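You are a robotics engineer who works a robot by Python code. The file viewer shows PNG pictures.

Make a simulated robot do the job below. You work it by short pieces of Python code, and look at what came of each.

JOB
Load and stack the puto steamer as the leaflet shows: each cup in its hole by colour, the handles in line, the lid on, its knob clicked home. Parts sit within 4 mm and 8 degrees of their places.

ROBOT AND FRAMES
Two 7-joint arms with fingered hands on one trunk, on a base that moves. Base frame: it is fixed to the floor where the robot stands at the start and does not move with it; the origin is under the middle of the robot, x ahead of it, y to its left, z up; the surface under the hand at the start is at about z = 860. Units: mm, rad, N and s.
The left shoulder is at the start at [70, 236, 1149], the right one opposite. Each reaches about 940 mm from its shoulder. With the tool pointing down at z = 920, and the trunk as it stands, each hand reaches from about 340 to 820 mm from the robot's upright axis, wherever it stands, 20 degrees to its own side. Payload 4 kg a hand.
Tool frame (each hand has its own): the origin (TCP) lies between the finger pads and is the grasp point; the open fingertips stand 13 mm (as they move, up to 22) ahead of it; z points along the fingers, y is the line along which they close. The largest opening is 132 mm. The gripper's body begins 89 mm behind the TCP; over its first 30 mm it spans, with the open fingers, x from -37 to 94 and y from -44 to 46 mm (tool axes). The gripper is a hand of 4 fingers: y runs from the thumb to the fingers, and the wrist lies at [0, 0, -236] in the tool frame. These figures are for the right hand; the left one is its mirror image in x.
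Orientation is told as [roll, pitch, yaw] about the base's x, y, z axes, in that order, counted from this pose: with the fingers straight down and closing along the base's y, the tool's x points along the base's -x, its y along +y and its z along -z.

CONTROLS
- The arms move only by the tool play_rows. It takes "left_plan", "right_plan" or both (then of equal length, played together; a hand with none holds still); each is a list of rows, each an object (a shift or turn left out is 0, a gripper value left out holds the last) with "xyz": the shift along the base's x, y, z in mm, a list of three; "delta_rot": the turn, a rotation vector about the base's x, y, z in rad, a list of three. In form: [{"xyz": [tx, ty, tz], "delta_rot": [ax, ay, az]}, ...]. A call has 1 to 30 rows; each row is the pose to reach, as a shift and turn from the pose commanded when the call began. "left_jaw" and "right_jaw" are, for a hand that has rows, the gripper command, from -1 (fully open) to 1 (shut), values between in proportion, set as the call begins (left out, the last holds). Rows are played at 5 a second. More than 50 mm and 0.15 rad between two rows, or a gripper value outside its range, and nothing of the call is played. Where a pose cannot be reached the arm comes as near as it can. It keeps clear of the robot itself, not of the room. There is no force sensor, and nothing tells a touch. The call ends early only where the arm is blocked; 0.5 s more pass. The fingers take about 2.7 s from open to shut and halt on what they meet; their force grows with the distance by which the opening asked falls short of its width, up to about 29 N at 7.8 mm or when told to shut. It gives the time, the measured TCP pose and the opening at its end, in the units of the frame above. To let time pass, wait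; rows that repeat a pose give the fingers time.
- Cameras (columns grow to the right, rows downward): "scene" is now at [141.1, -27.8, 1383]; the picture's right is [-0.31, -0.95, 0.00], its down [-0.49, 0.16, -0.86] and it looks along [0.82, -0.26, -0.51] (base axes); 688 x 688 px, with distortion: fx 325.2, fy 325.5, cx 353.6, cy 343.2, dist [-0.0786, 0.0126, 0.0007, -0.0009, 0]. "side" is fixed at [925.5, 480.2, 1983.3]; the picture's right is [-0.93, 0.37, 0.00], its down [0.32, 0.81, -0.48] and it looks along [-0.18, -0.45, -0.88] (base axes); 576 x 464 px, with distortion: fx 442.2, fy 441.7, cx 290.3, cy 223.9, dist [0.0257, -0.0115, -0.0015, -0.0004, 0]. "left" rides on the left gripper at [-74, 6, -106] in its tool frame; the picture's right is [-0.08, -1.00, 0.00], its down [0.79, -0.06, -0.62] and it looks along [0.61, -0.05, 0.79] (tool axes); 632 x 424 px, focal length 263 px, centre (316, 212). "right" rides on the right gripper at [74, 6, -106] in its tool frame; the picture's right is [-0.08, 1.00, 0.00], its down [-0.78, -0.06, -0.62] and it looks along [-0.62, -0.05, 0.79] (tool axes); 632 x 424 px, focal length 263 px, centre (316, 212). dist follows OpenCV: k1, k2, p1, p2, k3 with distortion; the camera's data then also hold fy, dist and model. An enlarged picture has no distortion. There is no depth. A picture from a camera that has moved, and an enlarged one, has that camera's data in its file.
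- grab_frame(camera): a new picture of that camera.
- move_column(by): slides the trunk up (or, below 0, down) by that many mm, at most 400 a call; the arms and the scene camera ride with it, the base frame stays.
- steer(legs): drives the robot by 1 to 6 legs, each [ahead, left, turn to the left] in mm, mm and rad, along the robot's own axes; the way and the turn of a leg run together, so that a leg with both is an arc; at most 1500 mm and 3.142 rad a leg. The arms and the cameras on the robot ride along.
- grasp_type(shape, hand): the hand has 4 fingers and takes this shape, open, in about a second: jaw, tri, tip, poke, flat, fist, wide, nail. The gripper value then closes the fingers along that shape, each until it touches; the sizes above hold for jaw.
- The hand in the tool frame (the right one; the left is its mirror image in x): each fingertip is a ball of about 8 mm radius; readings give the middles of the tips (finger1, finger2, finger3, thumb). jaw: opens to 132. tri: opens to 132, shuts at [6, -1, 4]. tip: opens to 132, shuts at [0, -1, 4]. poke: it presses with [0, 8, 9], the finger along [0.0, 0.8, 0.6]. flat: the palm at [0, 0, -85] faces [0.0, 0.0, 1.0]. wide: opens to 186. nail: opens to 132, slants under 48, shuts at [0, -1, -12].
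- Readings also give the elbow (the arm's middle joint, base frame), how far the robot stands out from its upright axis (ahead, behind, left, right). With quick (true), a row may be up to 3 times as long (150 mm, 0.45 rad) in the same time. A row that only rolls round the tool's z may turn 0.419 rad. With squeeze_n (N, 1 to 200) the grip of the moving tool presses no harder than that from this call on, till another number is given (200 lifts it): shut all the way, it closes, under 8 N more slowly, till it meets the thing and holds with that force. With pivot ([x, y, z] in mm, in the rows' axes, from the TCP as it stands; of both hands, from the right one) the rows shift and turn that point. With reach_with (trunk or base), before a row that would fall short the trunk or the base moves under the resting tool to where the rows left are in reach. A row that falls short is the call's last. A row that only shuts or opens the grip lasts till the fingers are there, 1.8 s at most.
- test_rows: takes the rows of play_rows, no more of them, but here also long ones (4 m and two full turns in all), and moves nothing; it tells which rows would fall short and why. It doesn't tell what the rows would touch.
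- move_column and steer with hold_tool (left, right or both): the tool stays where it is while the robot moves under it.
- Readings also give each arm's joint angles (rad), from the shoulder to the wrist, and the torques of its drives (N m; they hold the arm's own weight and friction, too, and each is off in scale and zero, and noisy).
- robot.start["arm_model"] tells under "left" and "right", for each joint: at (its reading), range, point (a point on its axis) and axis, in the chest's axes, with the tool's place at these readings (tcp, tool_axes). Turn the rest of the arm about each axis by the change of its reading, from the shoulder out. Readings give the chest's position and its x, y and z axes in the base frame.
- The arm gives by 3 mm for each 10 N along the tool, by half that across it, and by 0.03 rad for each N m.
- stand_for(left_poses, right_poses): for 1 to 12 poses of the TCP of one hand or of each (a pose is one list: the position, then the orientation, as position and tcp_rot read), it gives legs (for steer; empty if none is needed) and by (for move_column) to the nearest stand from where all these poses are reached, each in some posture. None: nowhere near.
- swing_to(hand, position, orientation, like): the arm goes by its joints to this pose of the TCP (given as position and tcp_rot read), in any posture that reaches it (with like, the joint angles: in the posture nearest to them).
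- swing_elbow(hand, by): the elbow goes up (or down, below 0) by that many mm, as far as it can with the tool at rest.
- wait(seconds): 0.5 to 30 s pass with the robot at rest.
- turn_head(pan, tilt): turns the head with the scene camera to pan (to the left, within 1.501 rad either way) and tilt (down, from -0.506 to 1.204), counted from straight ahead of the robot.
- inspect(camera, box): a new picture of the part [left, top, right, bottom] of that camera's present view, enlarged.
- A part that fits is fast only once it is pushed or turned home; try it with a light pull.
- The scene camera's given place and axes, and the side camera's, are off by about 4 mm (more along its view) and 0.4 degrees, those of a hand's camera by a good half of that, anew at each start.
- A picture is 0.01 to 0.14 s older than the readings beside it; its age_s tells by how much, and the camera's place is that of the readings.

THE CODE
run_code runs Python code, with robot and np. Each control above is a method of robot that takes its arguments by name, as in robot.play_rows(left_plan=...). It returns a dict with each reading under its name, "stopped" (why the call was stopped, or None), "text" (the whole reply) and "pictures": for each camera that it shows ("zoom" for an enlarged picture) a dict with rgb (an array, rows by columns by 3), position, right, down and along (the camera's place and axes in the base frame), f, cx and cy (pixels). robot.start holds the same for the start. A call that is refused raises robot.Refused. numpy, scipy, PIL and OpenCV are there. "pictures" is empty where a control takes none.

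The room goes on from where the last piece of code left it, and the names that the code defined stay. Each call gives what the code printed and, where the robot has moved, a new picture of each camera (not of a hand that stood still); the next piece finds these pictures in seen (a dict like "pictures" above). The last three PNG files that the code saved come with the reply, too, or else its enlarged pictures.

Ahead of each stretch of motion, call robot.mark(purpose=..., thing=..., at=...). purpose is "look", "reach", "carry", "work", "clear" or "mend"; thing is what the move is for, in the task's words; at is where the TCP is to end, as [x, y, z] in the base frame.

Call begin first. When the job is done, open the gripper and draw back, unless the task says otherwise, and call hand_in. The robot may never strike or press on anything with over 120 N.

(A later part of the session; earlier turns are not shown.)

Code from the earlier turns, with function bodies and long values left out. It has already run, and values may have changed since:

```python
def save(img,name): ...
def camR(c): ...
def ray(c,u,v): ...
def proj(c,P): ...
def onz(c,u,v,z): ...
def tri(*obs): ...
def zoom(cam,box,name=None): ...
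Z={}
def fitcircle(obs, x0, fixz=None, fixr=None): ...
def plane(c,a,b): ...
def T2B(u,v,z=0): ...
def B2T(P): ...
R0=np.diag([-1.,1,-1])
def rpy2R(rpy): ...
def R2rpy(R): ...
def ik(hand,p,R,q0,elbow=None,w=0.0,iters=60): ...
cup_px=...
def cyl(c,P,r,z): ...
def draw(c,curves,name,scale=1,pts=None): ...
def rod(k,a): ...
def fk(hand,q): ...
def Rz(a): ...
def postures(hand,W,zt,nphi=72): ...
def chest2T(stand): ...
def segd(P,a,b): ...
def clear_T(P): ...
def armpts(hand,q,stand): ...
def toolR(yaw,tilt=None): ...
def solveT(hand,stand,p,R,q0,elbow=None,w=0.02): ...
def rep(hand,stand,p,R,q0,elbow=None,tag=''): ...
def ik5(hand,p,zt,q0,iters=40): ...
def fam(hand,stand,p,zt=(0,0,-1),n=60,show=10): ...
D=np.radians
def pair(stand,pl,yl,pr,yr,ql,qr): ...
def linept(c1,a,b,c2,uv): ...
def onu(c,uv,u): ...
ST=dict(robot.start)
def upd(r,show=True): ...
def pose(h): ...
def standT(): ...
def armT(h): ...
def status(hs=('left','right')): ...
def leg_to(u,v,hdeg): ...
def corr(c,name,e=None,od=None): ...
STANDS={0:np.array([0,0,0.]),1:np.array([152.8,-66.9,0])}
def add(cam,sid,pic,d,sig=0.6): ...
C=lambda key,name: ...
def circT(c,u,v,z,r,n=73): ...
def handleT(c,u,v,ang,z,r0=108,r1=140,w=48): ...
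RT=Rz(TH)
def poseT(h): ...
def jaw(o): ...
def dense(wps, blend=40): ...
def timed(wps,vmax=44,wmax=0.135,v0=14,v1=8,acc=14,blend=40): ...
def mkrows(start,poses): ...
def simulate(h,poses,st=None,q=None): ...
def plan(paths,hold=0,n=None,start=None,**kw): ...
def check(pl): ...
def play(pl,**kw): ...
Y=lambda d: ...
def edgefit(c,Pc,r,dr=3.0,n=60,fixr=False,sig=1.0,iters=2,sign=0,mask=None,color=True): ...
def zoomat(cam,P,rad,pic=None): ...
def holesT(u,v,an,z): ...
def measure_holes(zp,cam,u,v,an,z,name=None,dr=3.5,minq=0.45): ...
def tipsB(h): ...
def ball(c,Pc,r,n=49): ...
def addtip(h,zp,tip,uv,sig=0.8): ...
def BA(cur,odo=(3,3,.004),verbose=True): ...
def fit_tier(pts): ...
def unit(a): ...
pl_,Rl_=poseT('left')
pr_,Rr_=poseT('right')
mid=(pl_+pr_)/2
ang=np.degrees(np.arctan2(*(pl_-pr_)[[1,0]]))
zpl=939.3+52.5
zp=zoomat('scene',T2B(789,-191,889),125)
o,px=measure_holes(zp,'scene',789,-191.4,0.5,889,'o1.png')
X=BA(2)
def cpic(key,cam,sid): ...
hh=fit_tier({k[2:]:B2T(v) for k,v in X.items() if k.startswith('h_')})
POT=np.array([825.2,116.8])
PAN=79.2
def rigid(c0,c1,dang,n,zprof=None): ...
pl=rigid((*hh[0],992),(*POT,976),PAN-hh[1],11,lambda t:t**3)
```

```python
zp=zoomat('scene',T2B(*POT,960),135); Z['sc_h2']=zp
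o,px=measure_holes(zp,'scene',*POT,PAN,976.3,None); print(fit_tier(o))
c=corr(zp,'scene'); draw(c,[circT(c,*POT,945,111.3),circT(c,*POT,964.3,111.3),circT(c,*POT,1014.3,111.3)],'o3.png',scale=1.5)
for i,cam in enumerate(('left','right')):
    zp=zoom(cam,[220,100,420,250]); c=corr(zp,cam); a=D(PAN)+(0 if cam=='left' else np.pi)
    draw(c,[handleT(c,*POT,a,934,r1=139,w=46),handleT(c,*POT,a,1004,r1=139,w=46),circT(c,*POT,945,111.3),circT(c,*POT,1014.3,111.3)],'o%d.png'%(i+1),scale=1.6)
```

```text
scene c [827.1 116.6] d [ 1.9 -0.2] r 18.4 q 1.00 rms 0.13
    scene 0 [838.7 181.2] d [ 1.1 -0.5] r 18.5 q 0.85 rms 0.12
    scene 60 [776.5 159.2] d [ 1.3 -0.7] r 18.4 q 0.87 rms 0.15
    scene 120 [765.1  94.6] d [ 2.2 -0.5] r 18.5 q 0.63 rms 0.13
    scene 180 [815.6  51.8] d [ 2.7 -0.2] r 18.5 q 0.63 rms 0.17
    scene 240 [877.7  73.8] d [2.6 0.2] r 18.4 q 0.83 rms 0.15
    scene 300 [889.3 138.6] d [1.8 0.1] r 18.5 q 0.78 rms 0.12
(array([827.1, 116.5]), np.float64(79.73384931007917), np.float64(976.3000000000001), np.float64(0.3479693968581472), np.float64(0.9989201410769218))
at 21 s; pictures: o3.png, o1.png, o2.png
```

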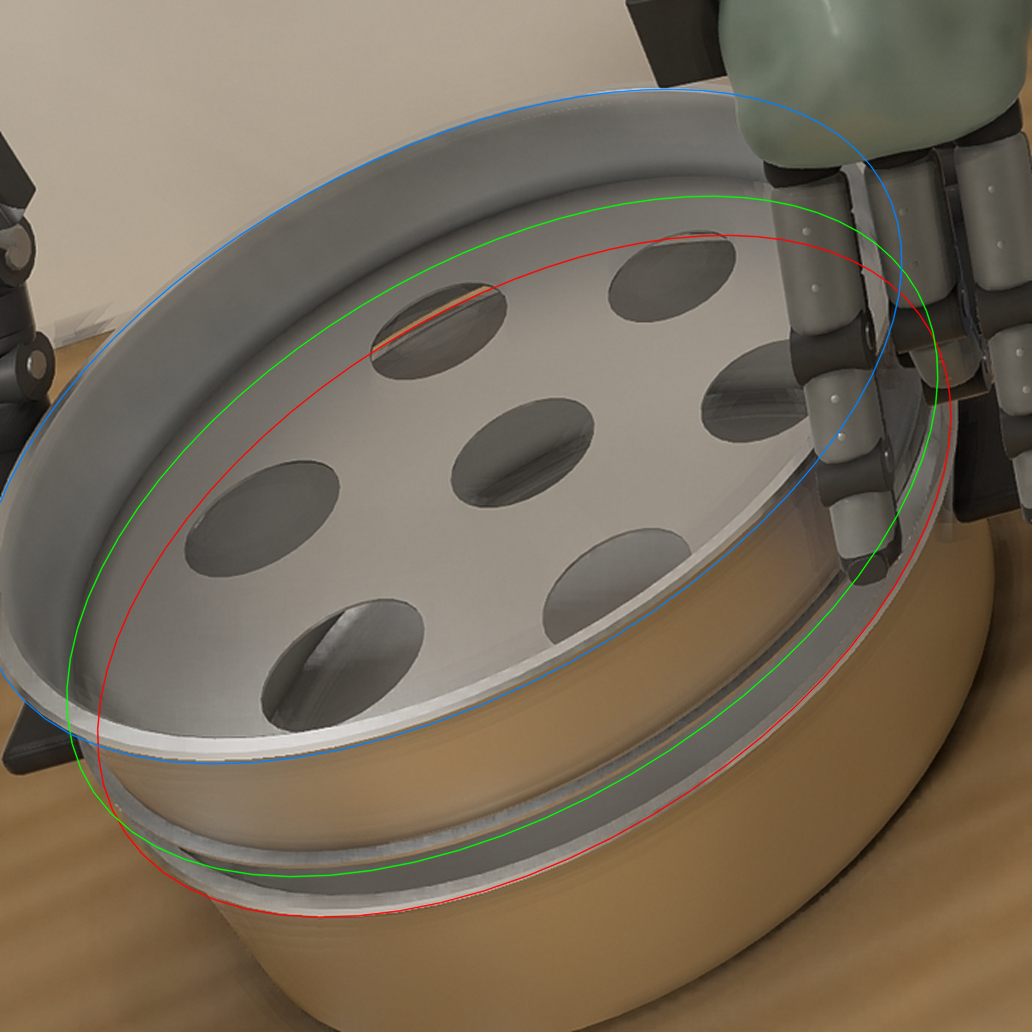

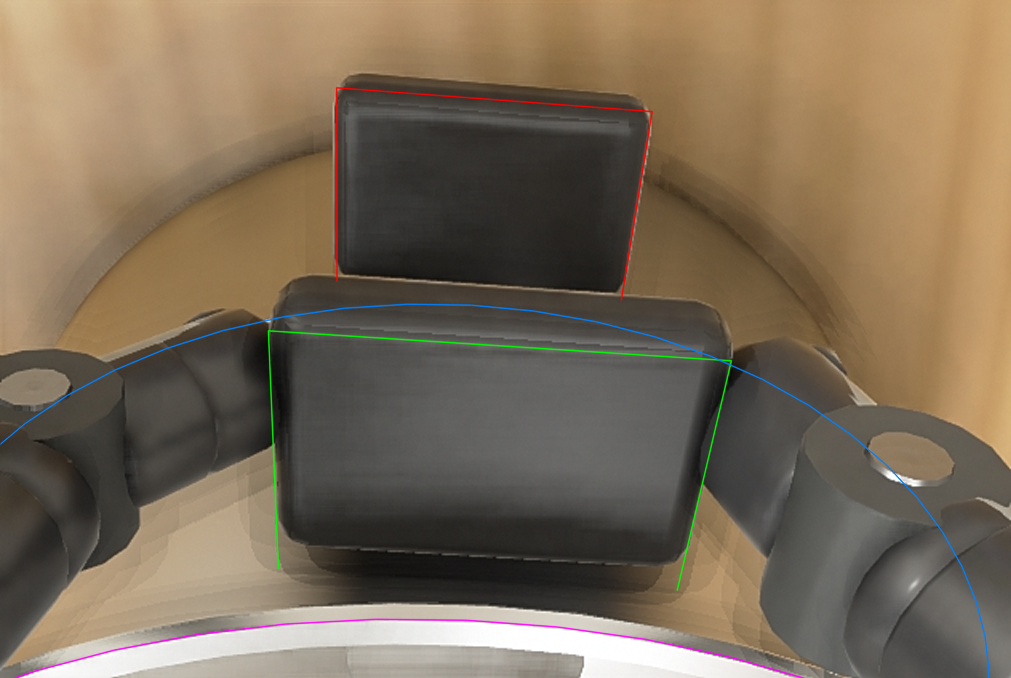

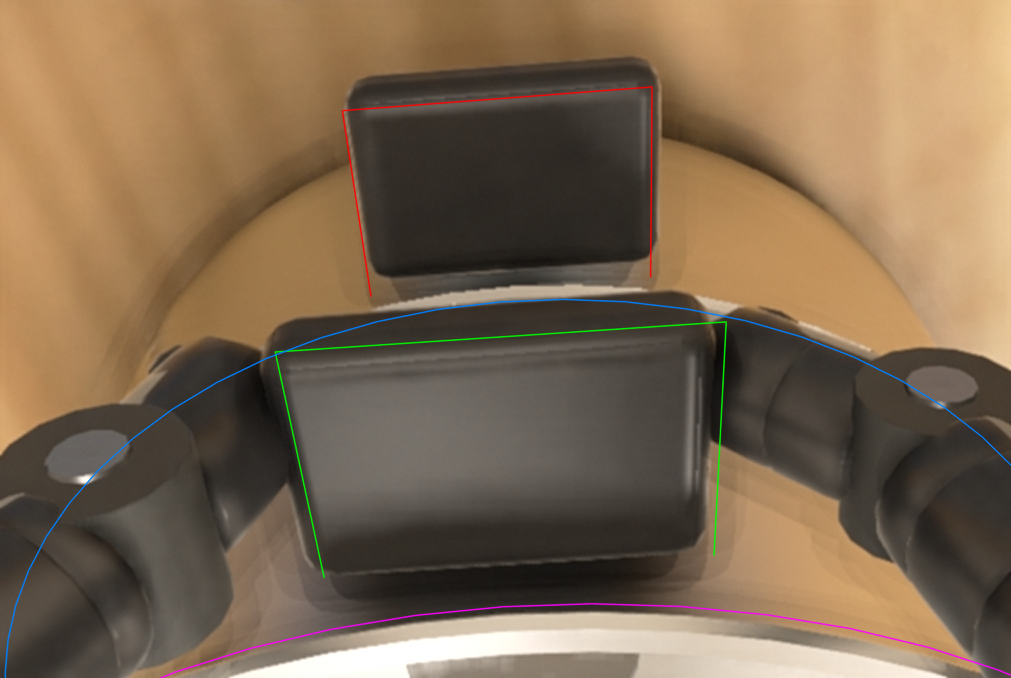

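```python
def rel(h_rows,**kw):
    # rows given as table-frame shifts from the commanded pose
    rows={h+'_plan':[{'xyz':(RT@np.array(d,float)).round(2).tolist()} for d in ds] for h,ds in h_rows.items()}
    return upd(robot.play_rows(**rows,**kw))
zs=[-3,-8,-13,-17,-19.5,-20.5]; fr=[0.7,1,1,1,1,1]
r=rel({'left':[(-0.4*f,-2*f,z) for z,f in zip(zs,fr)],'right':[(-2.2*f,-1.7*f,z-0.7*f) for z,f in zip(zs,fr)]}); status(); print(ST['left_fingertips'],ST['right_fingertips'])
zp=zoomat('scene',T2B(*POT,955),135)
o,px=measure_holes(zp,'scene',*POT,PAN,957,None); print(fit_tier(o))
c=corr(zp,'scene'); draw(c,[circT(c,*POT,995,111.3)],'o3.png',scale=1.5)
```

```text
t 22.3 stand u 168 v 36 h -12.0 chest 1269
  left [849.3 238.1 982.9] rpyT [-0.3 -0.1 78.9] open 42.1 q [1.92, 0.65, -2.14, 1.29, -1.3, 0.35, -0.95] elb [ 599.  380. 1352.] leaf 153 shelf 121 wall 228
  right [799.5 -10.6 982.1] rpyT [-0.4 -0.1 79.2] open 41.6 q [1.92, -0.35, -2.41, 0.86, -0.96, 0.84, -0.24] elb [ 517. -135. 1355.] leaf 316 shelf 183 wall 277
[[-23.3, 78.4, 3.2], [-0.3, 27.6, 5.4], [23.1, 77.6, 2.3], [0.2, -31.3, 4.1]] [[23.0, 86.9, -0.2], [0.3, 29.0, 4.6], [-24.0, 86.7, -0.5], [0.2, -30.6, 2.7]]
    scene c [826.6 114.5] d [ 1.4 -2.3] r 18.4 q 0.97 rms 0.15
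    scene 0 [839.3 179.3] d [ 1.8 -2.3] r 18.5 q 0.90 rms 0.13
    scene 60 [776.9 157.9] d [ 1.6 -2. ] r 18.4 q 0.85 rms 0.11
    scene 120 [764.3  93.2] d [ 1.4 -1.9] r 18.5 q 0.63 rms 0.09
    scene 180 [813.9  49.8] d [ 1.  -2.1] r 18.4 q 0.70 rms 0.13
    scene 240 [876.4  71.2] d [ 1.3 -2.5] r 18.4 q 0.87 rms 0.15
    scene 300 [889.2 135.9] d [ 1.6 -2.6] r 18.5 q 0.80 rms 0.12
(array([826.6, 114.6]), np.float64(78.89623735146694), np.float64(957.0), np.float64(0.08243093621297248), np.float64(1.0000655131393816))
at 22 s; pictures: scene, right, left, side, o3.png
```

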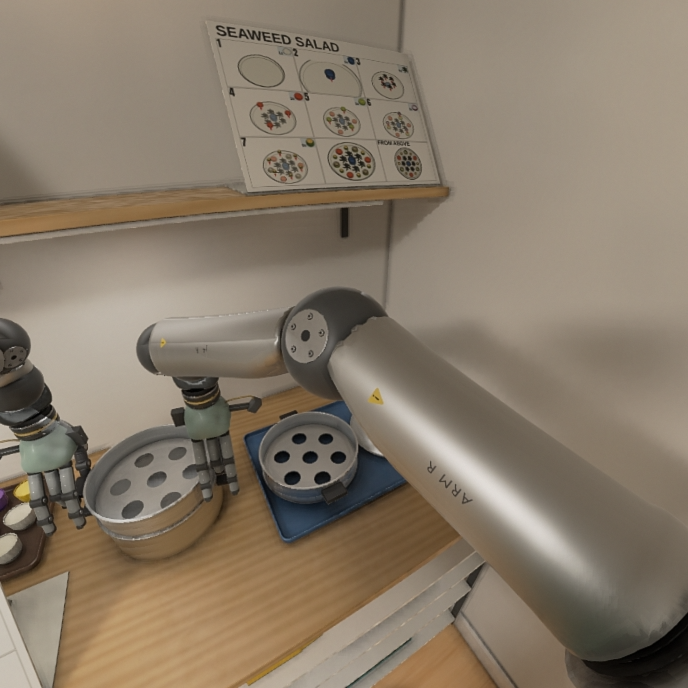

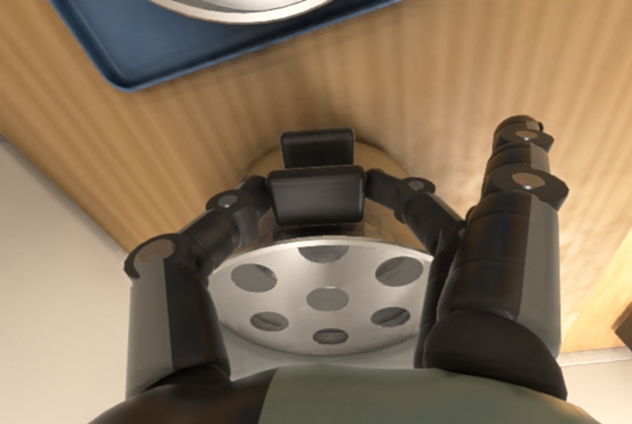

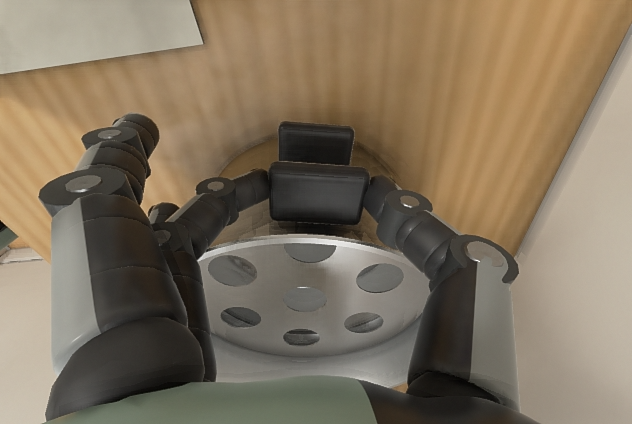

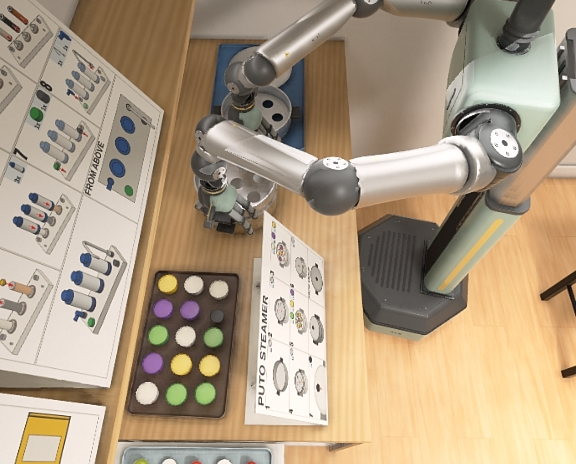

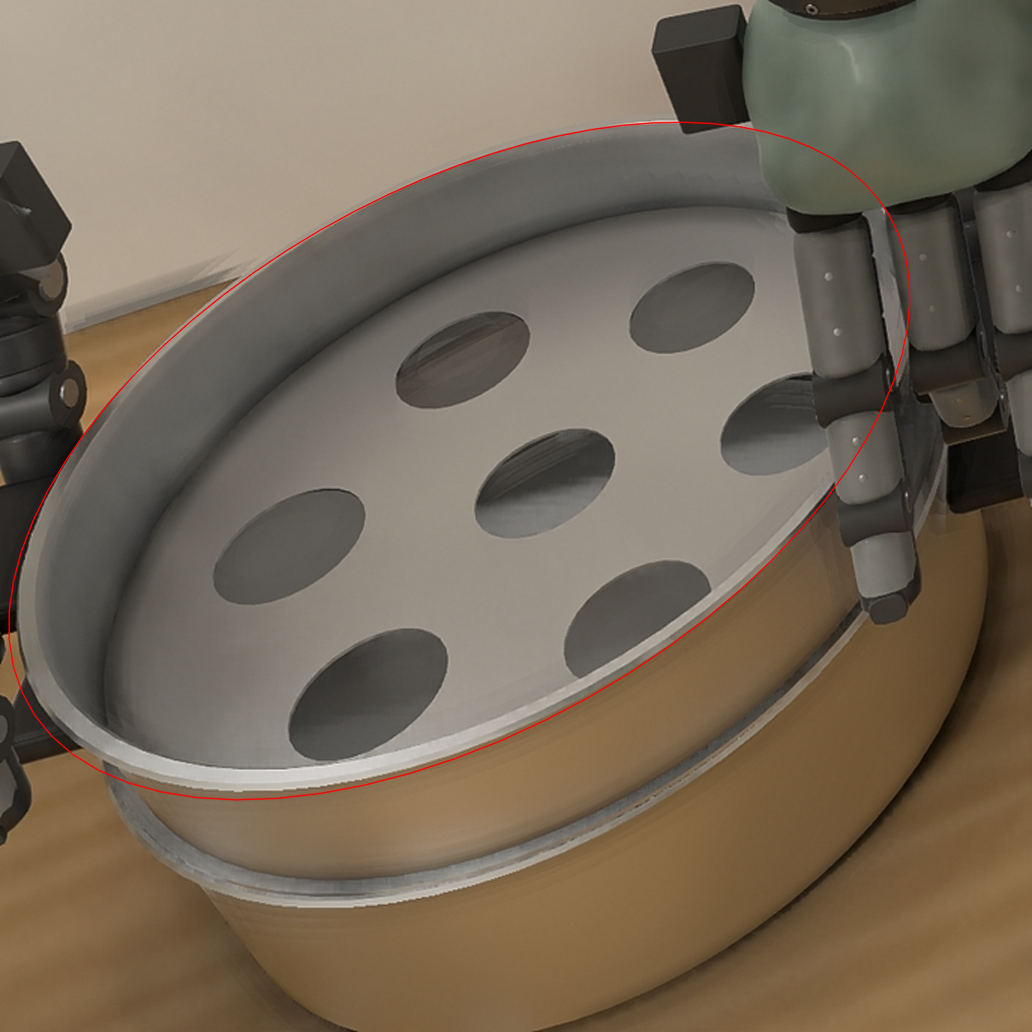

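```python
robot.mark(purpose='clear',thing='first tier',at=T2B(780,-60,1050).round().tolist())
r=upd(robot.play_rows(left_plan=[{}],right_plan=[{}],left_jaw=jaw(52),right_jaw=jaw(57))); status(); print(ST['left_fingertips'],ST['right_fingertips'])
for i,cam in enumerate(('left','right')):
    Z[cam+'_f52']=zoom(cam,[0,60,632,424])
```

```text
t 24.0 stand u 168 v 36 h -12.0 chest 1269
  left [848.9 238.9 979. ] rpyT [ 0.   0.  79.1] open 52.5 q [1.91, 0.65, -2.14, 1.29, -1.3, 0.35, -0.95] elb [ 599.  380. 1350.] leaf 151 shelf 124 wall 228
  right [800.2 -11.7 979.3] rpyT [ 0.2 -0.2 79.2] open 57.4 q [1.91, -0.36, -2.41, 0.85, -0.95, 0.85, -0.25] elb [ 517. -134. 1353.] leaf 315 shelf 184 wall 275
[[-23.5, 100.5, -10.0], [-0.3, 34.2, 4.8], [22.8, 99.3, -10.4], [-0.1, -36.1, 2.5]] [[22.9, 101.5, -12.2], [0.1, 37.4, 4.3], [-23.8, 102.4, -11.8], [0.3, -38.4, 2.9]]
at 24 s; pictures: scene, right, left, side, 074_zoom.png, 075_zoom.png
```

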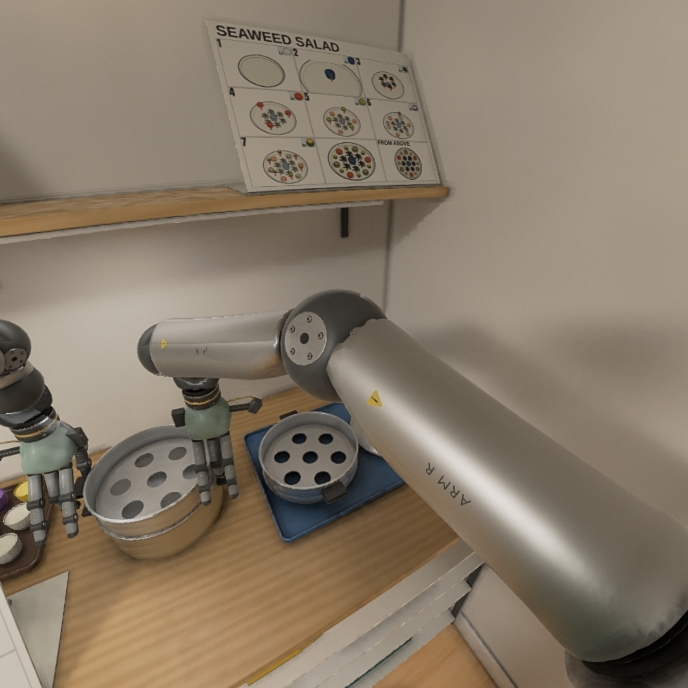

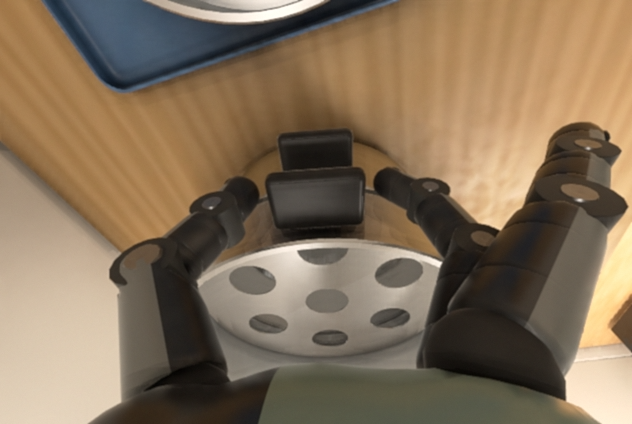

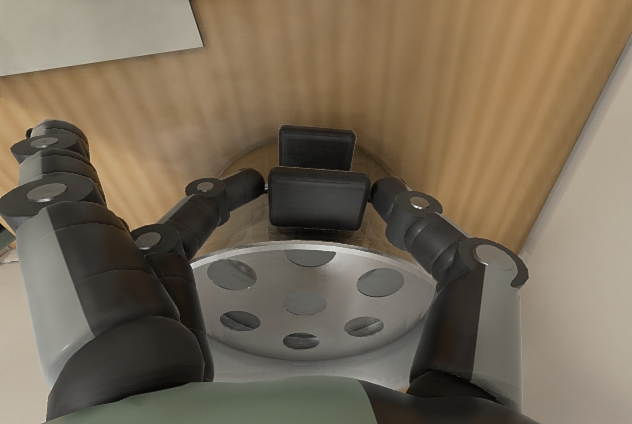

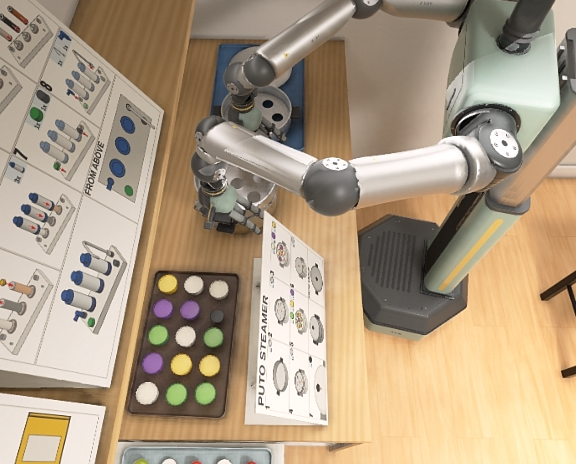

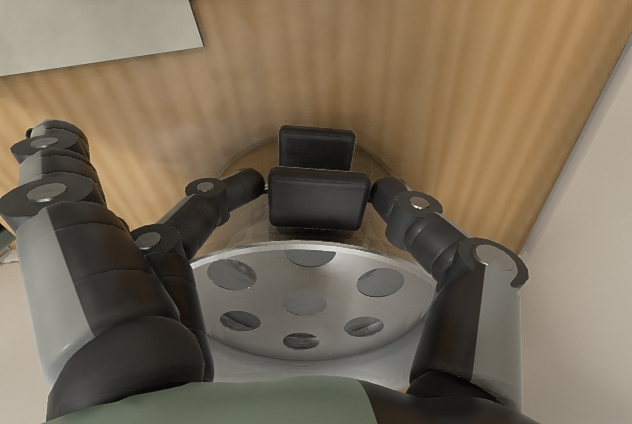

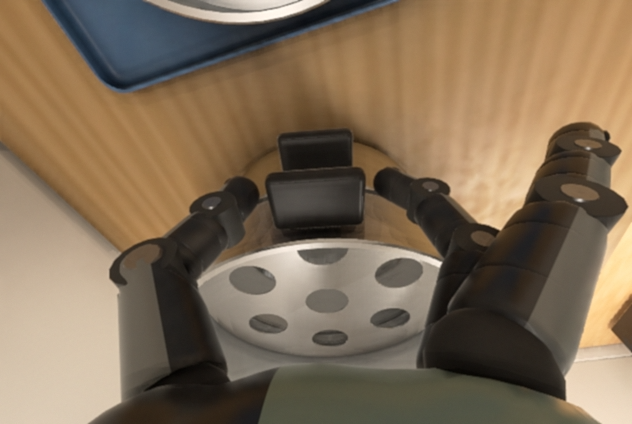

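```python
def toolpt(h,c,uv,x):
    p,R=pose(h); o,d=ray(c,*uv); o=R.T@(o-p); d=R.T@d; return o+d*(x-o[0])/d[0]
c=corr(Z['left_f52'],'left'); print({k:v for k,v in Z['left_f52'].items() if k in('f','cx','cy')})
for n,uv,x in [('mid DIP',(205,187),-11),('mid PIP',(147,239),-12),('thumb DIP',(420,202),-12.5),('thumb PIP',(497,262),-14),('spare DIP',(40,143),-34),('spare PIP',(47,193),-35)]:
    print(n,toolpt('left',c,uv,x),toolpt('left',c,uv,x+1.5))
z=zoom('scene',[0,420,120,545]); z=zoom('side',[190,170,275,240])
# cup shape from the head camera
c=cpic('sc_cups','scene',0); W=B2T(X['W1']); 
draw(c,[circT(c,W[0],W[1],898.5,23.5),circT(c,W[0],W[1],876,21),circT(c,W[0],W[1],866,16)],'o1.png',scale=1.6)
```

```text
{'f': 262.6, 'cx': 316.0, 'cy': 212.0}
mid DIP [-11.   46.4 -16.1] [ -9.5  47.4 -13.9]
mid PIP [-12.   53.5 -48.1] [-10.5  54.7 -46.6]
thumb DIP [-12.5 -42.1 -19.4] [-11.  -43.3 -17.2]
thumb PIP [-14.  -55.8 -52.1] [-12.5 -57.3 -50.7]
spare DIP [-34.   85.5 -32.2] [-32.5  88.6 -29.3]
spare PIP [-35.   63.4 -57.9] [-33.5  65.7 -55.9]
at 24 s; pictures: o1.png
```

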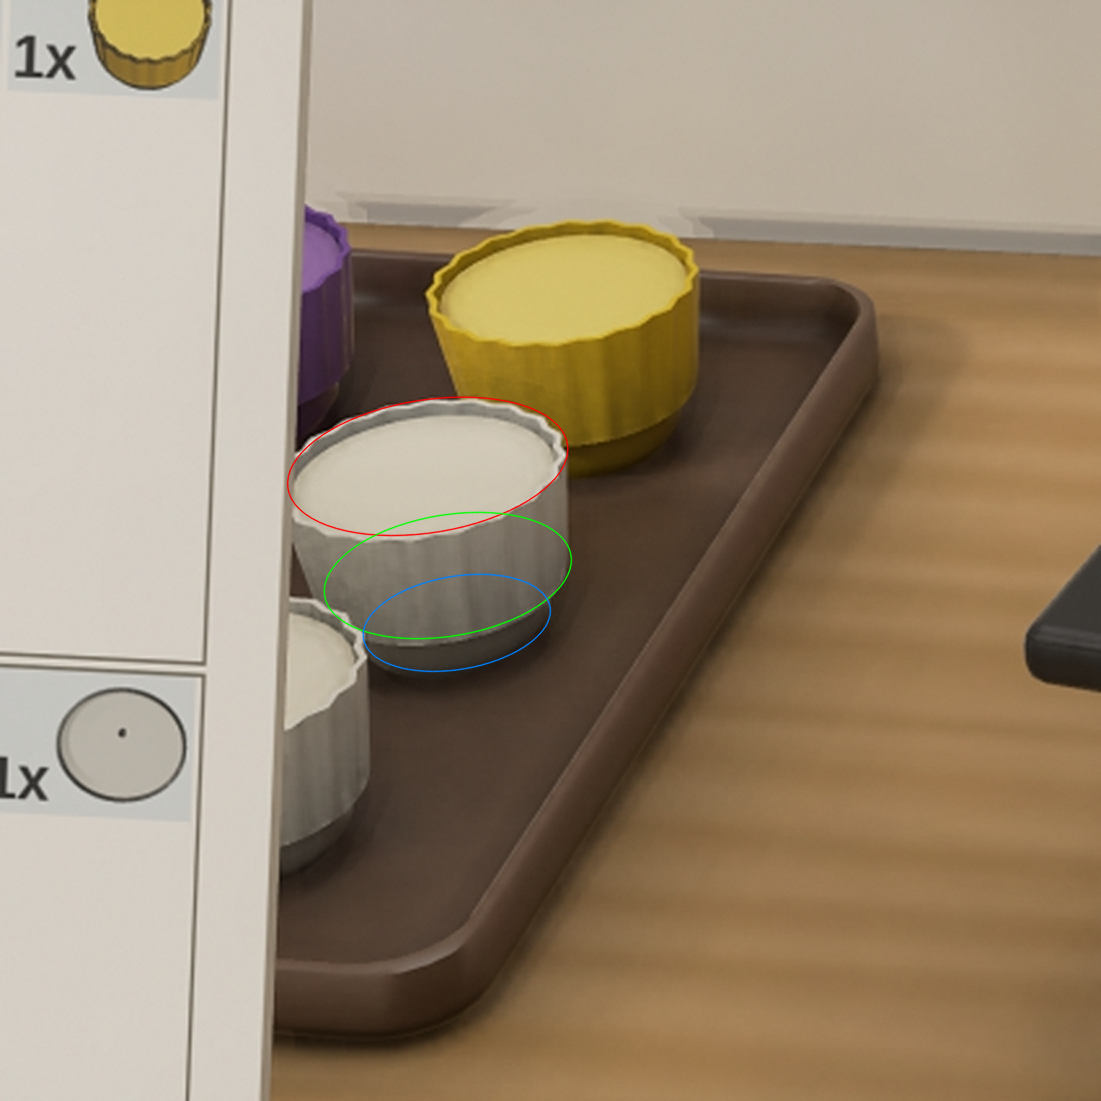

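```python
pR,RR=pose('right'); pL,RL=pose('left')
Z['sc_hr']=zoom('scene',[140,350,290,510]); Z['sc_hl']=zoom('scene',[0,370,130,545])
def toolgrid(c,p,R):
    cu=[]
    for (x0,x1,y0,y1,z0,z1) in [(-60,-37,-44,-10,-165,-125)]:
        for z in (z0,z1): cu.append(proj(c,np.array([[x0,y0,z],[x1,y0,z],[x1,y1,z],[x0,y1,z],[x0,y0,z]])@R.T+p))
    cu.append(proj(c,np.array([[0,0,0],[0,0,-236]])@R.T+p)); cu.append(proj(c,np.array([[0,0,-106],[74,6,-106]])@R.T+p))
    return cu
c=corr(Z['sc_hr'],'scene'); draw(c,toolgrid(c,pR,RR),'o1.png',scale=1.4)
c=corr(Z['sc_hl'],'scene'); draw(c,toolgrid(c,pL,RL@np.diag([-1,1,1])),'o2.png',scale=1.4)
c=cpic('si_arms','side',0); s0=robot.start
draw(c,toolgrid(c,np.array(s0['right_position']),rpy2R(s0['right_tcp_rot']))+toolgrid(c,np.array(s0['left_position']),rpy2R(s0['left_tcp_rot'])@np.diag([-1,1,1])),'o3.png',scale=2)
c=corr(Z['sc2_cups'],'scene'); print('wall foot',[B2T(onz(c,u,v,861)) for u,v in [(0,127),(380,3)]],[B2T(onz(c,u,v,861)) for u,v in [(0,117),(340,3)]])
```

```text
wall foot [array([1076.5,  485.3,  861. ]), array([1076.4,  360.3,  861. ])] [array([1082.8,  487.2,  861. ]), array([1085.3,  376.1,  861. ])]
at 24 s; pictures: o1.png, o2.png, o3.png
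```

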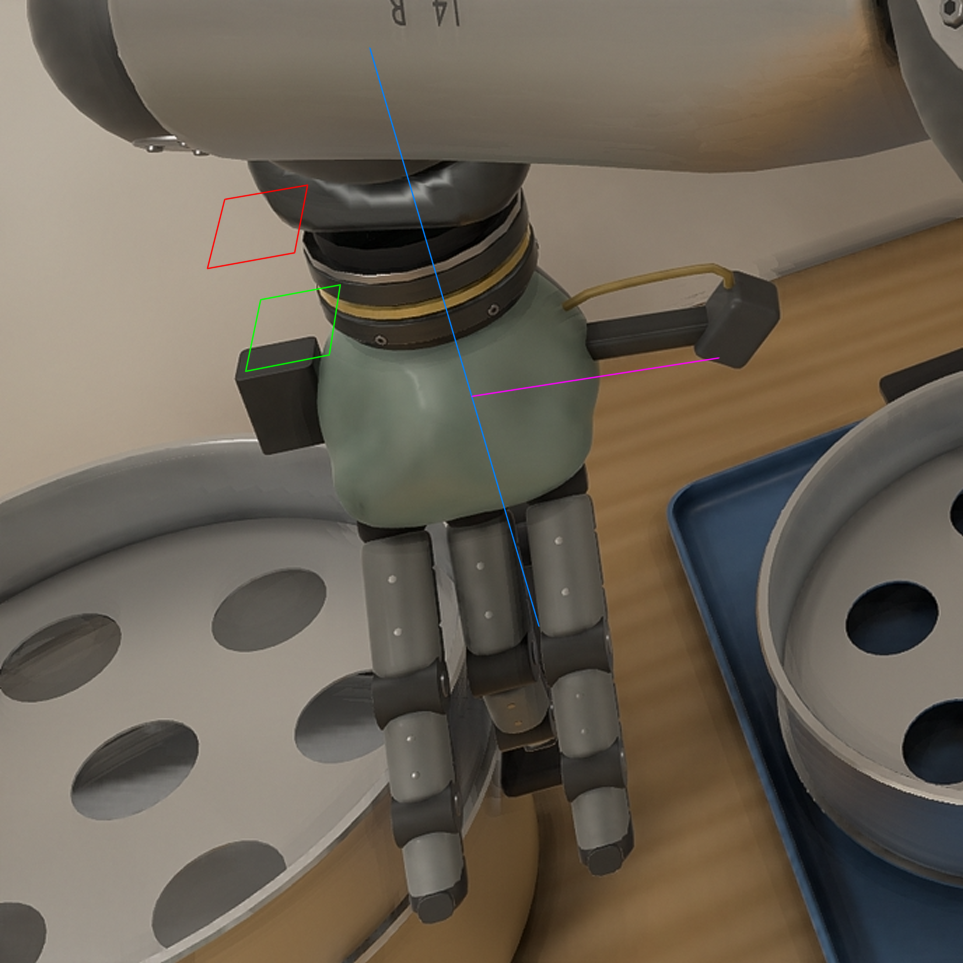

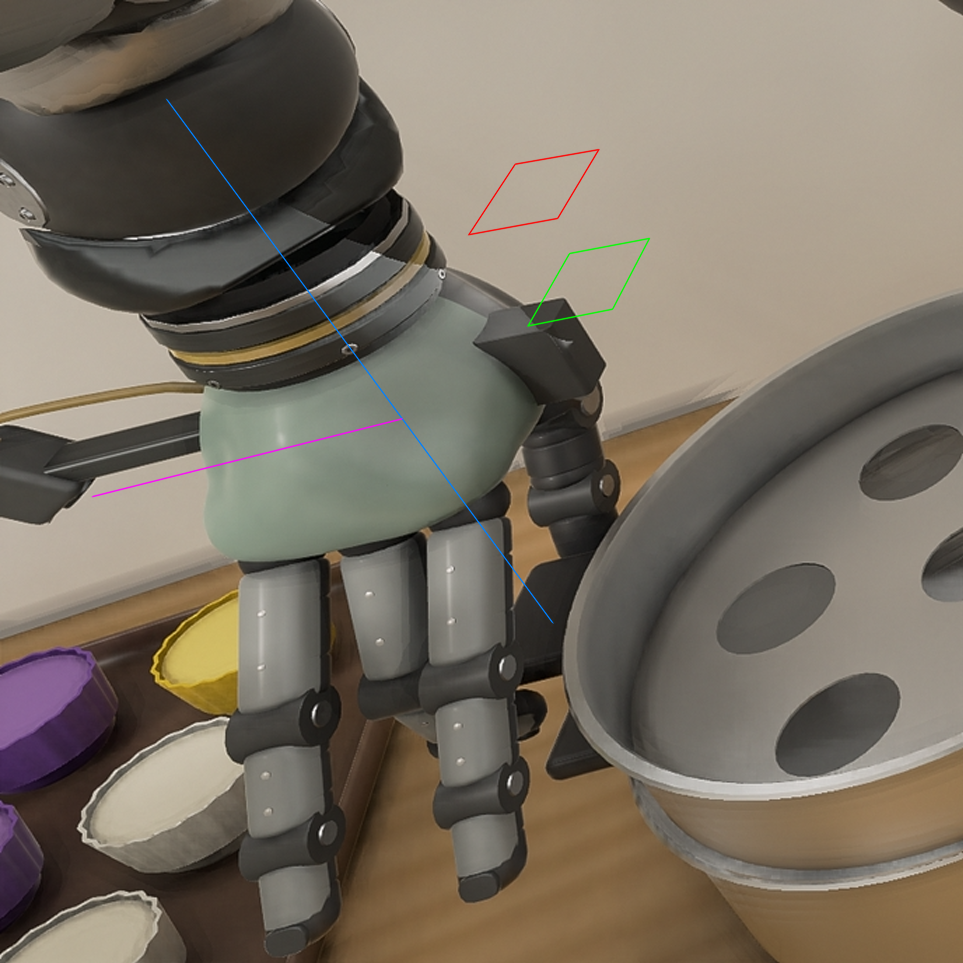

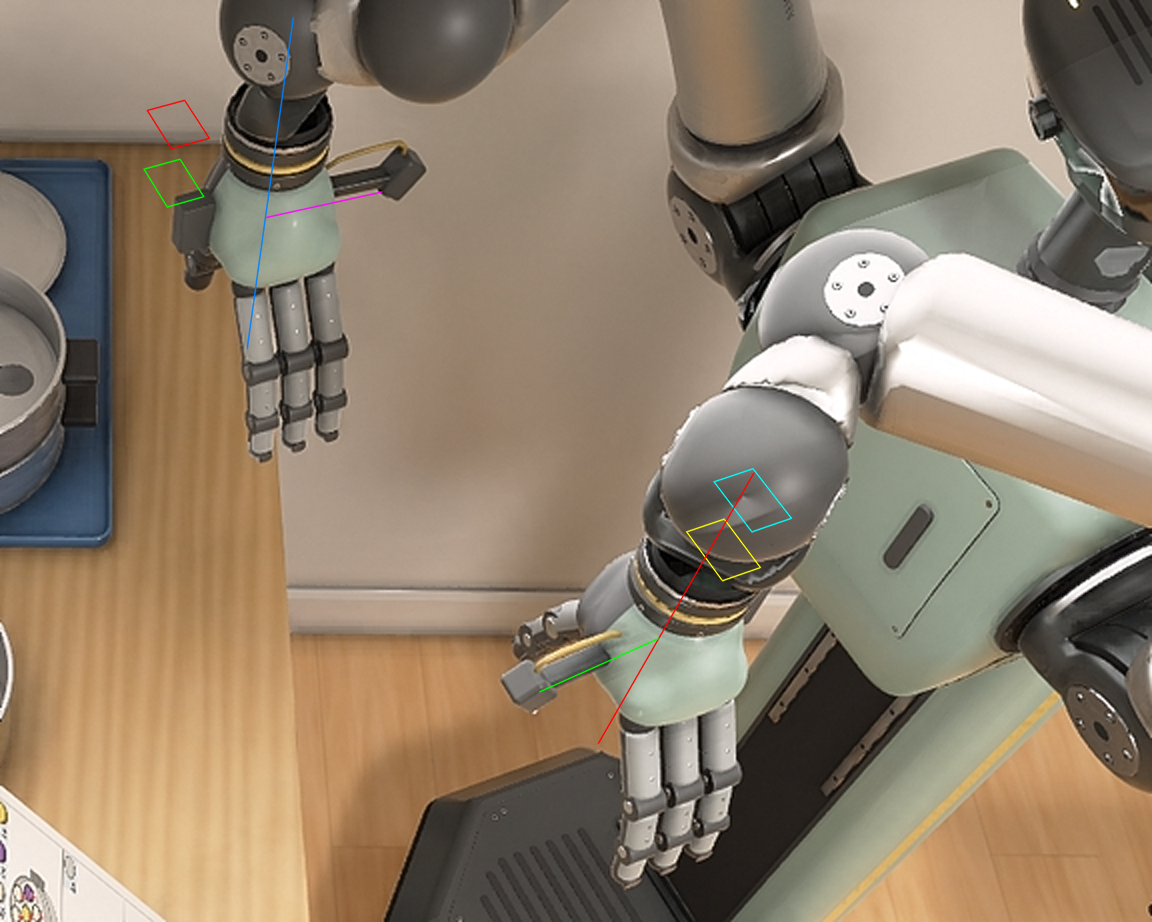

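```python
c=corr(Z['si_tray'],'side'); CUP={}; cu=[]
for k,uv in cup_px.items():
    z=897.5 if k!='K' else 885
    P=onz(c,*uv,z); Pc,r,q,rms,pts=edgefit(c,P,23.3 if k!='K' else 16.5,dr=2.2,sig=0.8); CUP[k]=B2T(Pc)[:2]
    print(k,B2T(P)[:2],CUP[k],'r %.1f q %.2f'%(r,q)); cu.append(circT(c,*CUP[k],z,r))
draw(c,cu,'o1.png',scale=2)
print('tray corners',[B2T(onz(c,u,v,876))[:2] for u,v in [(205,14),(456,23),(408,442),(125,433)]])
c2=corr(Z['sc2_cups'],'scene'); c0=cpic('sc_cups','scene',0)
print('tray rim',B2T(linept(c0,(540,190),(300,580),c2,(320,240))),B2T(linept(c0,(540,190),(300,580),c,(330,21))))
Z['si_knob']=zoom('side',[195,295,240,335]); save(Z['si_knob']['rgb'],'o2.png')
Z['si_strut']=zoom('side',[225,250,300,430]); save(Z['si_strut']['rgb'],'o3.png')
```

```text
Y1 [990.4 390.3] [991.8 389.6] r 24.2 q 0.67
W1 [923.6 391.1] [923.8 391.6] r 24.3 q 0.73
W2 [857.6 402.4] [858.  402.5] r 24.2 q 0.75
P1 [993.  456.4] [993.7 456.5] r 24.1 q 0.67
P2 [926.1 458. ] [925.8 458.4] r 24.0 q 0.67
K [857.5 470.2] [857.  471.1] r 15.9 q 0.85
G1 [994.7 523.2] [994.7 524.2] r 22.1 q 0.68
W3 [927.  525.6] [927.5 525.8] r 24.3 q 0.73
G2 [858.8 527. ] [859.  528.8] r 22.5 q 0.43
P3 [996.4 591.2] [997.7 590.5] r 24.1 q 0.75
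Y2 [929.2 592.5] [929.6 592.5] r 23.9 q 0.63
Y3 [861.3 593.9] [861.4 594.7] r 24.1 q 0.75
W4 [998.2 658.2] [999.2 657.9] r 24.3 q 0.62
G3 [930.7 659.4] [930.7 660. ] r 22.0 q 0.77
G4 [864.5 656.9] [864.7 657.2] r 22.0 q 0.83
tray corners [array([1039.7,  344.2]), array([804.9, 349.4]), array([818.7, 708.1]), array([1045.1,  704.9])]
tray rim [922.5 340.9 886.2] [922.7 348.6 874.3]
at 24 s; pictures: o1.png, o2.png, o3.png
```

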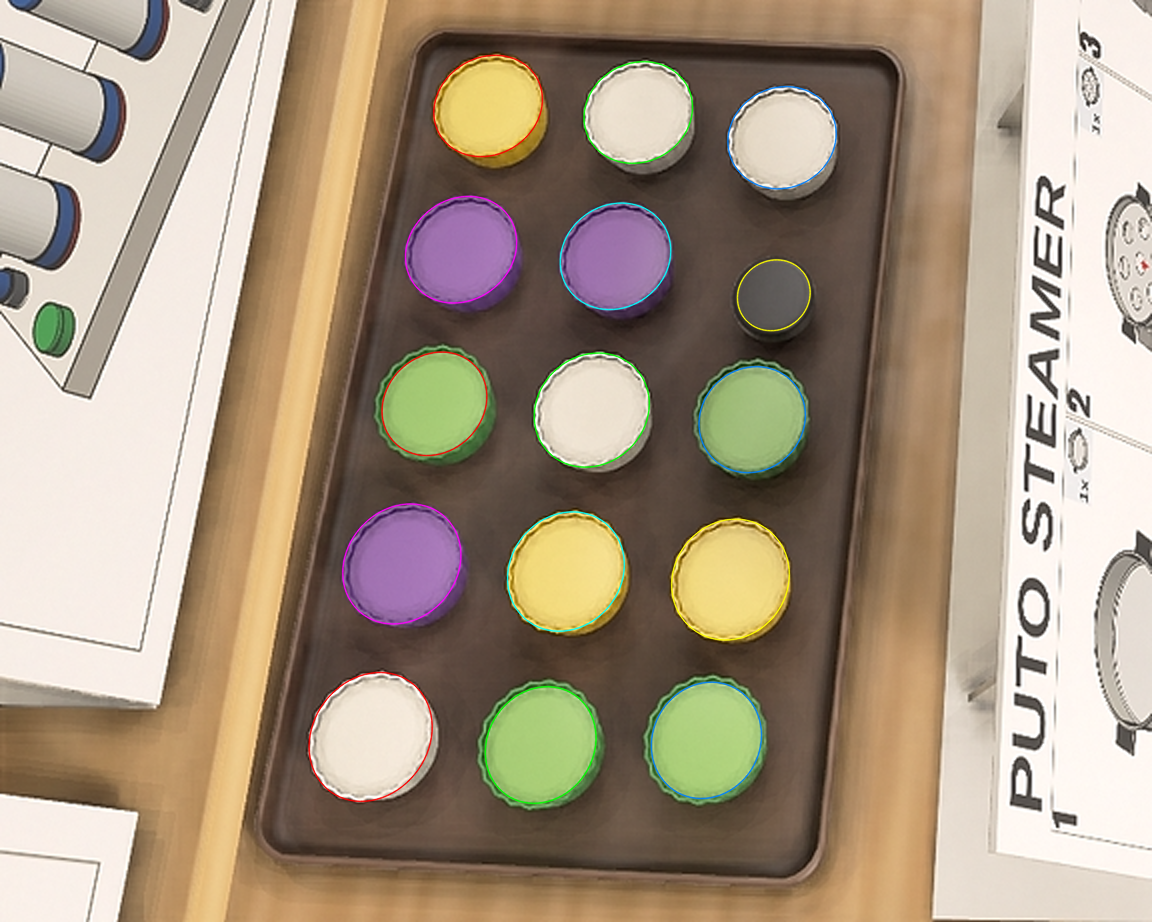

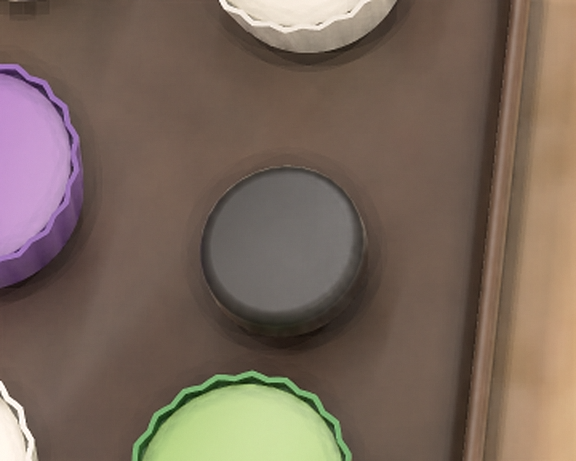

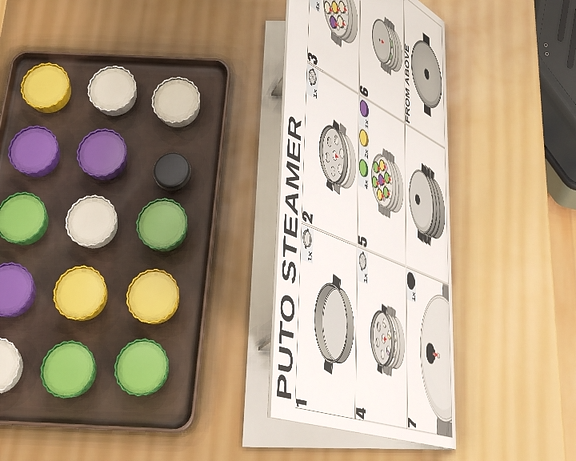

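```python
for k in ('G1','G2','G3','G4'): CUP[k]=B2T(onz(corr(Z['si_tray'],'side'),*cup_px[k],897.5))[:2]+[0.3,0.2]
def caps(pts,rs,n=5):
    out=[]
    for a,b,r0,r1 in zip(pts[:-1],pts[1:],rs[:-1],rs[1:]):
        for t in np.linspace(0,1,n): out.append([*(np.array(a)*(1-t)+np.array(b)*t),r0*(1-t)+r1*t])
    return out
def handspheres(op,spare=(101,-11),hand='left'):
    d=(op-52)/2
    work=caps([(0,34+d,5),(0,47+.8*d,-15),(0,54+.45*d,-47),(0,38,-88)],[8,8.5,9,10])+[[0,47+.8*d,-15,11.5],[0,54+.45*d,-47,13]]
    work+=caps([(0,-36-d,3.5),(0,-43-.8*d,-18),(0,-57-.5*d,-51),(0,-30,-95)],[9.5,10,11,20])+[[0,-43-.8*d,-18,13],[0,-57-.5*d,-51,15]]
    sp=[]; f=(101-spare[0])
    for x in (-23,23): sp+=caps([(x,spare[0],spare[1]),(x,87-.7*f,-31+.5*f),(x,65-.4*f,-57+.3*f),(x,38,-88)],[8,8.5,9,10])+[[x,87-.7*f,-31+.5*f,11.5]]
    body=[[x,y,z,20] for x in(-18,18) for y in(-26,26) for z in(-108,-130)]+[[0,0,-160,34],[0,0,-195,36],[0,0,-236,43],[-82,6,-115,20],[-55,4,-118,10],[45,0,-117,19]]
    S=[np.array(a,float) for a in (work,sp,body)]
    if hand=='right':
        for s in S: s[:,0]*=-1
    return S
def RR_(yaw,al,be=0): return Rz(D(yaw))@rod([1,0,0.],D(al))@rod([0,1,0.],D(be))@R0
PINCH=np.array([0,-0.8,4.2]); DEPTH=10.0
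def tcp_for(top,R): return np.array(top,float)-[0,0,DEPTH]-R@PINCH
def world(S,p,R): return np.c_[S[:,:3]@R.T+p,S[:,3]]
def d_cyl(W,c,r,z0,z1):
    dr=np.hypot(W[:,0]-c[0],W[:,1]-c[1])-r; dz=np.maximum(W[:,2]-z1,z0-W[:,2])
    return (np.where((dr<0)&(dz<0),np.maximum(dr,dz),np.hypot(np.maximum(dr,0),np.maximum(dz,0)))-W[:,3]).min()
def d_tier(W,c,zp):
    r=np.hypot(W[:,0]-c[0],W[:,1]-c[1]); dr=np.abs(r-109.5)-2; dz=W[:,2]-(zp+38)
    d=np.hypot(np.maximum(dr,0),np.maximum(dz,0))-W[:,3]
    return d.min(),(W[:,2]-W[:,3]-zp)[r<108].min()
for al,hr in [(6,4),(8,3),(8,4),(10,4),(10,5)]:
    print('alpha',al,'hr',hr)
    for de in (None,0,6,10,14,18):
        res=[]
        for op,spare in [(45,(101,-11)),(45,(94,-6)),(45,(85,-1)),(56,(102.5,-11.6))]:
            S=handspheres(op,spare); R=RR_(de or 0,al); hole=np.array([66. if de is not None else 0,0])
            p=tcp_for([*hole,22.5+hr+(al-10)*-0.55],R); W=world(np.vstack(S),p,R)
            rim,pl_=d_tier(W,(0,0),0)
            nb=[d_cyl(W,c,24,0,22.5) for c in (66*unit(60),66*unit(-60),(0,0))] if de is not None else [0,0,0]
            res.append([rim,pl_,*nb])
        res=np.array(res); print('   delta',de,'rim',res[:,0],'plate %.1f'%res[:,1].min(),'nbr finger/thumb/centre',res[:,2:].min(0))
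```

```text
alpha 6 hr 4
   delta None rim [ 0.3  3.5 11.6  0.2] plate 6.0 nbr finger/thumb/centre [0. 0. 0.]
   delta 0 rim [-1.5 -3.1  1.  -0.8] plate 6.0 nbr finger/thumb/centre [ 3.7  3.2 39.7]
   delta 6 rim [ 0.4  3.2 -3.5  0.3] plate 6.0 nbr finger/thumb/centre [ 2.4  7.2 38. ]
   delta 10 rim [ 3.8  0.4 -6.9  3.2] plate 6.0 nbr finger/thumb/centre [ 1.1  9.9 35.9]
   delta 14 rim [ 3.3 -3.1 -8.1  4.5] plate 6.0 nbr finger/thumb/centre [-0.4 12.7 33.8]
   delta 18 rim [ 0.3 -6.7 -7.8  1.5] plate 6.0 nbr finger/thumb/centre [-1.5 15.6 31.7]
alpha 8 hr 3
   delta None rim [ 2.   4.4 12.2  1.9] plate 2.6 nbr finger/thumb/centre [0. 0. 0.]
   delta 0 rim [-0.2 -2.2  0.9  0.6] plate 2.6 nbr finger/thumb/centre [ 4.2  1.6 39.6]
   delta 6 rim [ 2.   3.3 -3.9  2. ] plate 2.6 nbr finger/thumb/centre [ 2.8  5.4 38. ]
   delta 10 rim [ 5.2  0.3 -7.   4.8] plate 2.6 nbr finger/thumb/centre [ 1.   8.1 35.9]
   delta 14 rim [ 3.6 -3.2 -8.   4.8] plate 2.6 nbr finger/thumb/centre [-0.6 11.  33.8]
   delta 18 rim [ 1.1 -6.  -7.4  2.3] plate 2.6 nbr finger/thumb/centre [-1.8 14.  31.7]
alpha 8 hr 4
   delta None rim [ 2.8  4.6 12.2  2.8] plate 3.6 nbr finger/thumb/centre [0. 0. 0.]
   delta 0 rim [ 0.8 -1.8  1.   1.6] plate 3.6 nbr finger/thumb/centre [ 5.1  2.3 39.6]
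   delta 6 rim [ 2.8  3.9 -3.6  2.9] plate 3.6 nbr finger/thumb/centre [ 3.2  5.9 38. ]
   delta 10 rim [ 5.9  0.6 -6.1  5.5] plate 3.6 nbr finger/thumb/centre [ 1.4  8.6 35.9]
   delta 14 rim [ 4.3 -2.8 -8.   5. ] plate 3.6 nbr finger/thumb/centre [-0.  11.5 33.8]
   delta 18 rim [ 2.  -5.1 -7.4  2.6] plate 3.6 nbr finger/thumb/centre [-1.2 14.4 31.7]
alpha 10 hr 4
   delta None rim [ 5.3  6.  12.8  5.4] plate 1.2 nbr finger/thumb/centre [0. 0. 0.]
   delta 0 rim [3.2 0.1 1.  4. ] plate 1.2 nbr finger/thumb/centre [ 6.6  0.4 39.6]
   delta 6 rim [ 5.3  4.2 -3.1  5.4] plate 1.2 nbr finger/thumb/centre [ 3.5  4.4 37.9]
   delta 10 rim [ 7.6  1.  -5.7  5.1] plate 1.2 nbr finger/thumb/centre [ 1.8  7.3 35.9]
   delta 14 rim [ 5.4 -1.7 -8.   2.9] plate 1.2 nbr finger/thumb/centre [ 0.3 10.4 33.8]
   delta 18 rim [ 3.4 -3.  -7.   0.9] plate 1.2 nbr finger/thumb/centre [-0.8 13.5 31.7]
alpha 10 hr 5
   delta None rim [ 6.1  6.4 12.8  6.3] plate 2.2 nbr finger/thumb/centre [0. 0. 0.]
   delta 0 rim [4.2 0.7 1.4 5. ] plate 2.2 nbr finger/thumb/centre [ 7.   1.  39.6]
   delta 6 rim [ 6.2  4.6 -2.3  6.3] plate 2.2 nbr finger/thumb/centre [ 4.   4.9 37.9]
   delta 10 rim [ 8.1  1.6 -5.7  5.6] plate 2.2 nbr finger/thumb/centre [ 2.2  7.8 35.9]
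   delta 14 rim [ 5.9 -0.9 -8.   3.5] plate 2.2 nbr finger/thumb/centre [ 0.6 10.7 33.8]
   delta 18 rim [ 4.  -2.  -7.   1.6] plate 2.2 nbr finger/thumb/centre [-0.6 13.8 31.7]
at 24 s; pictures: none, as the robot has not moved
```

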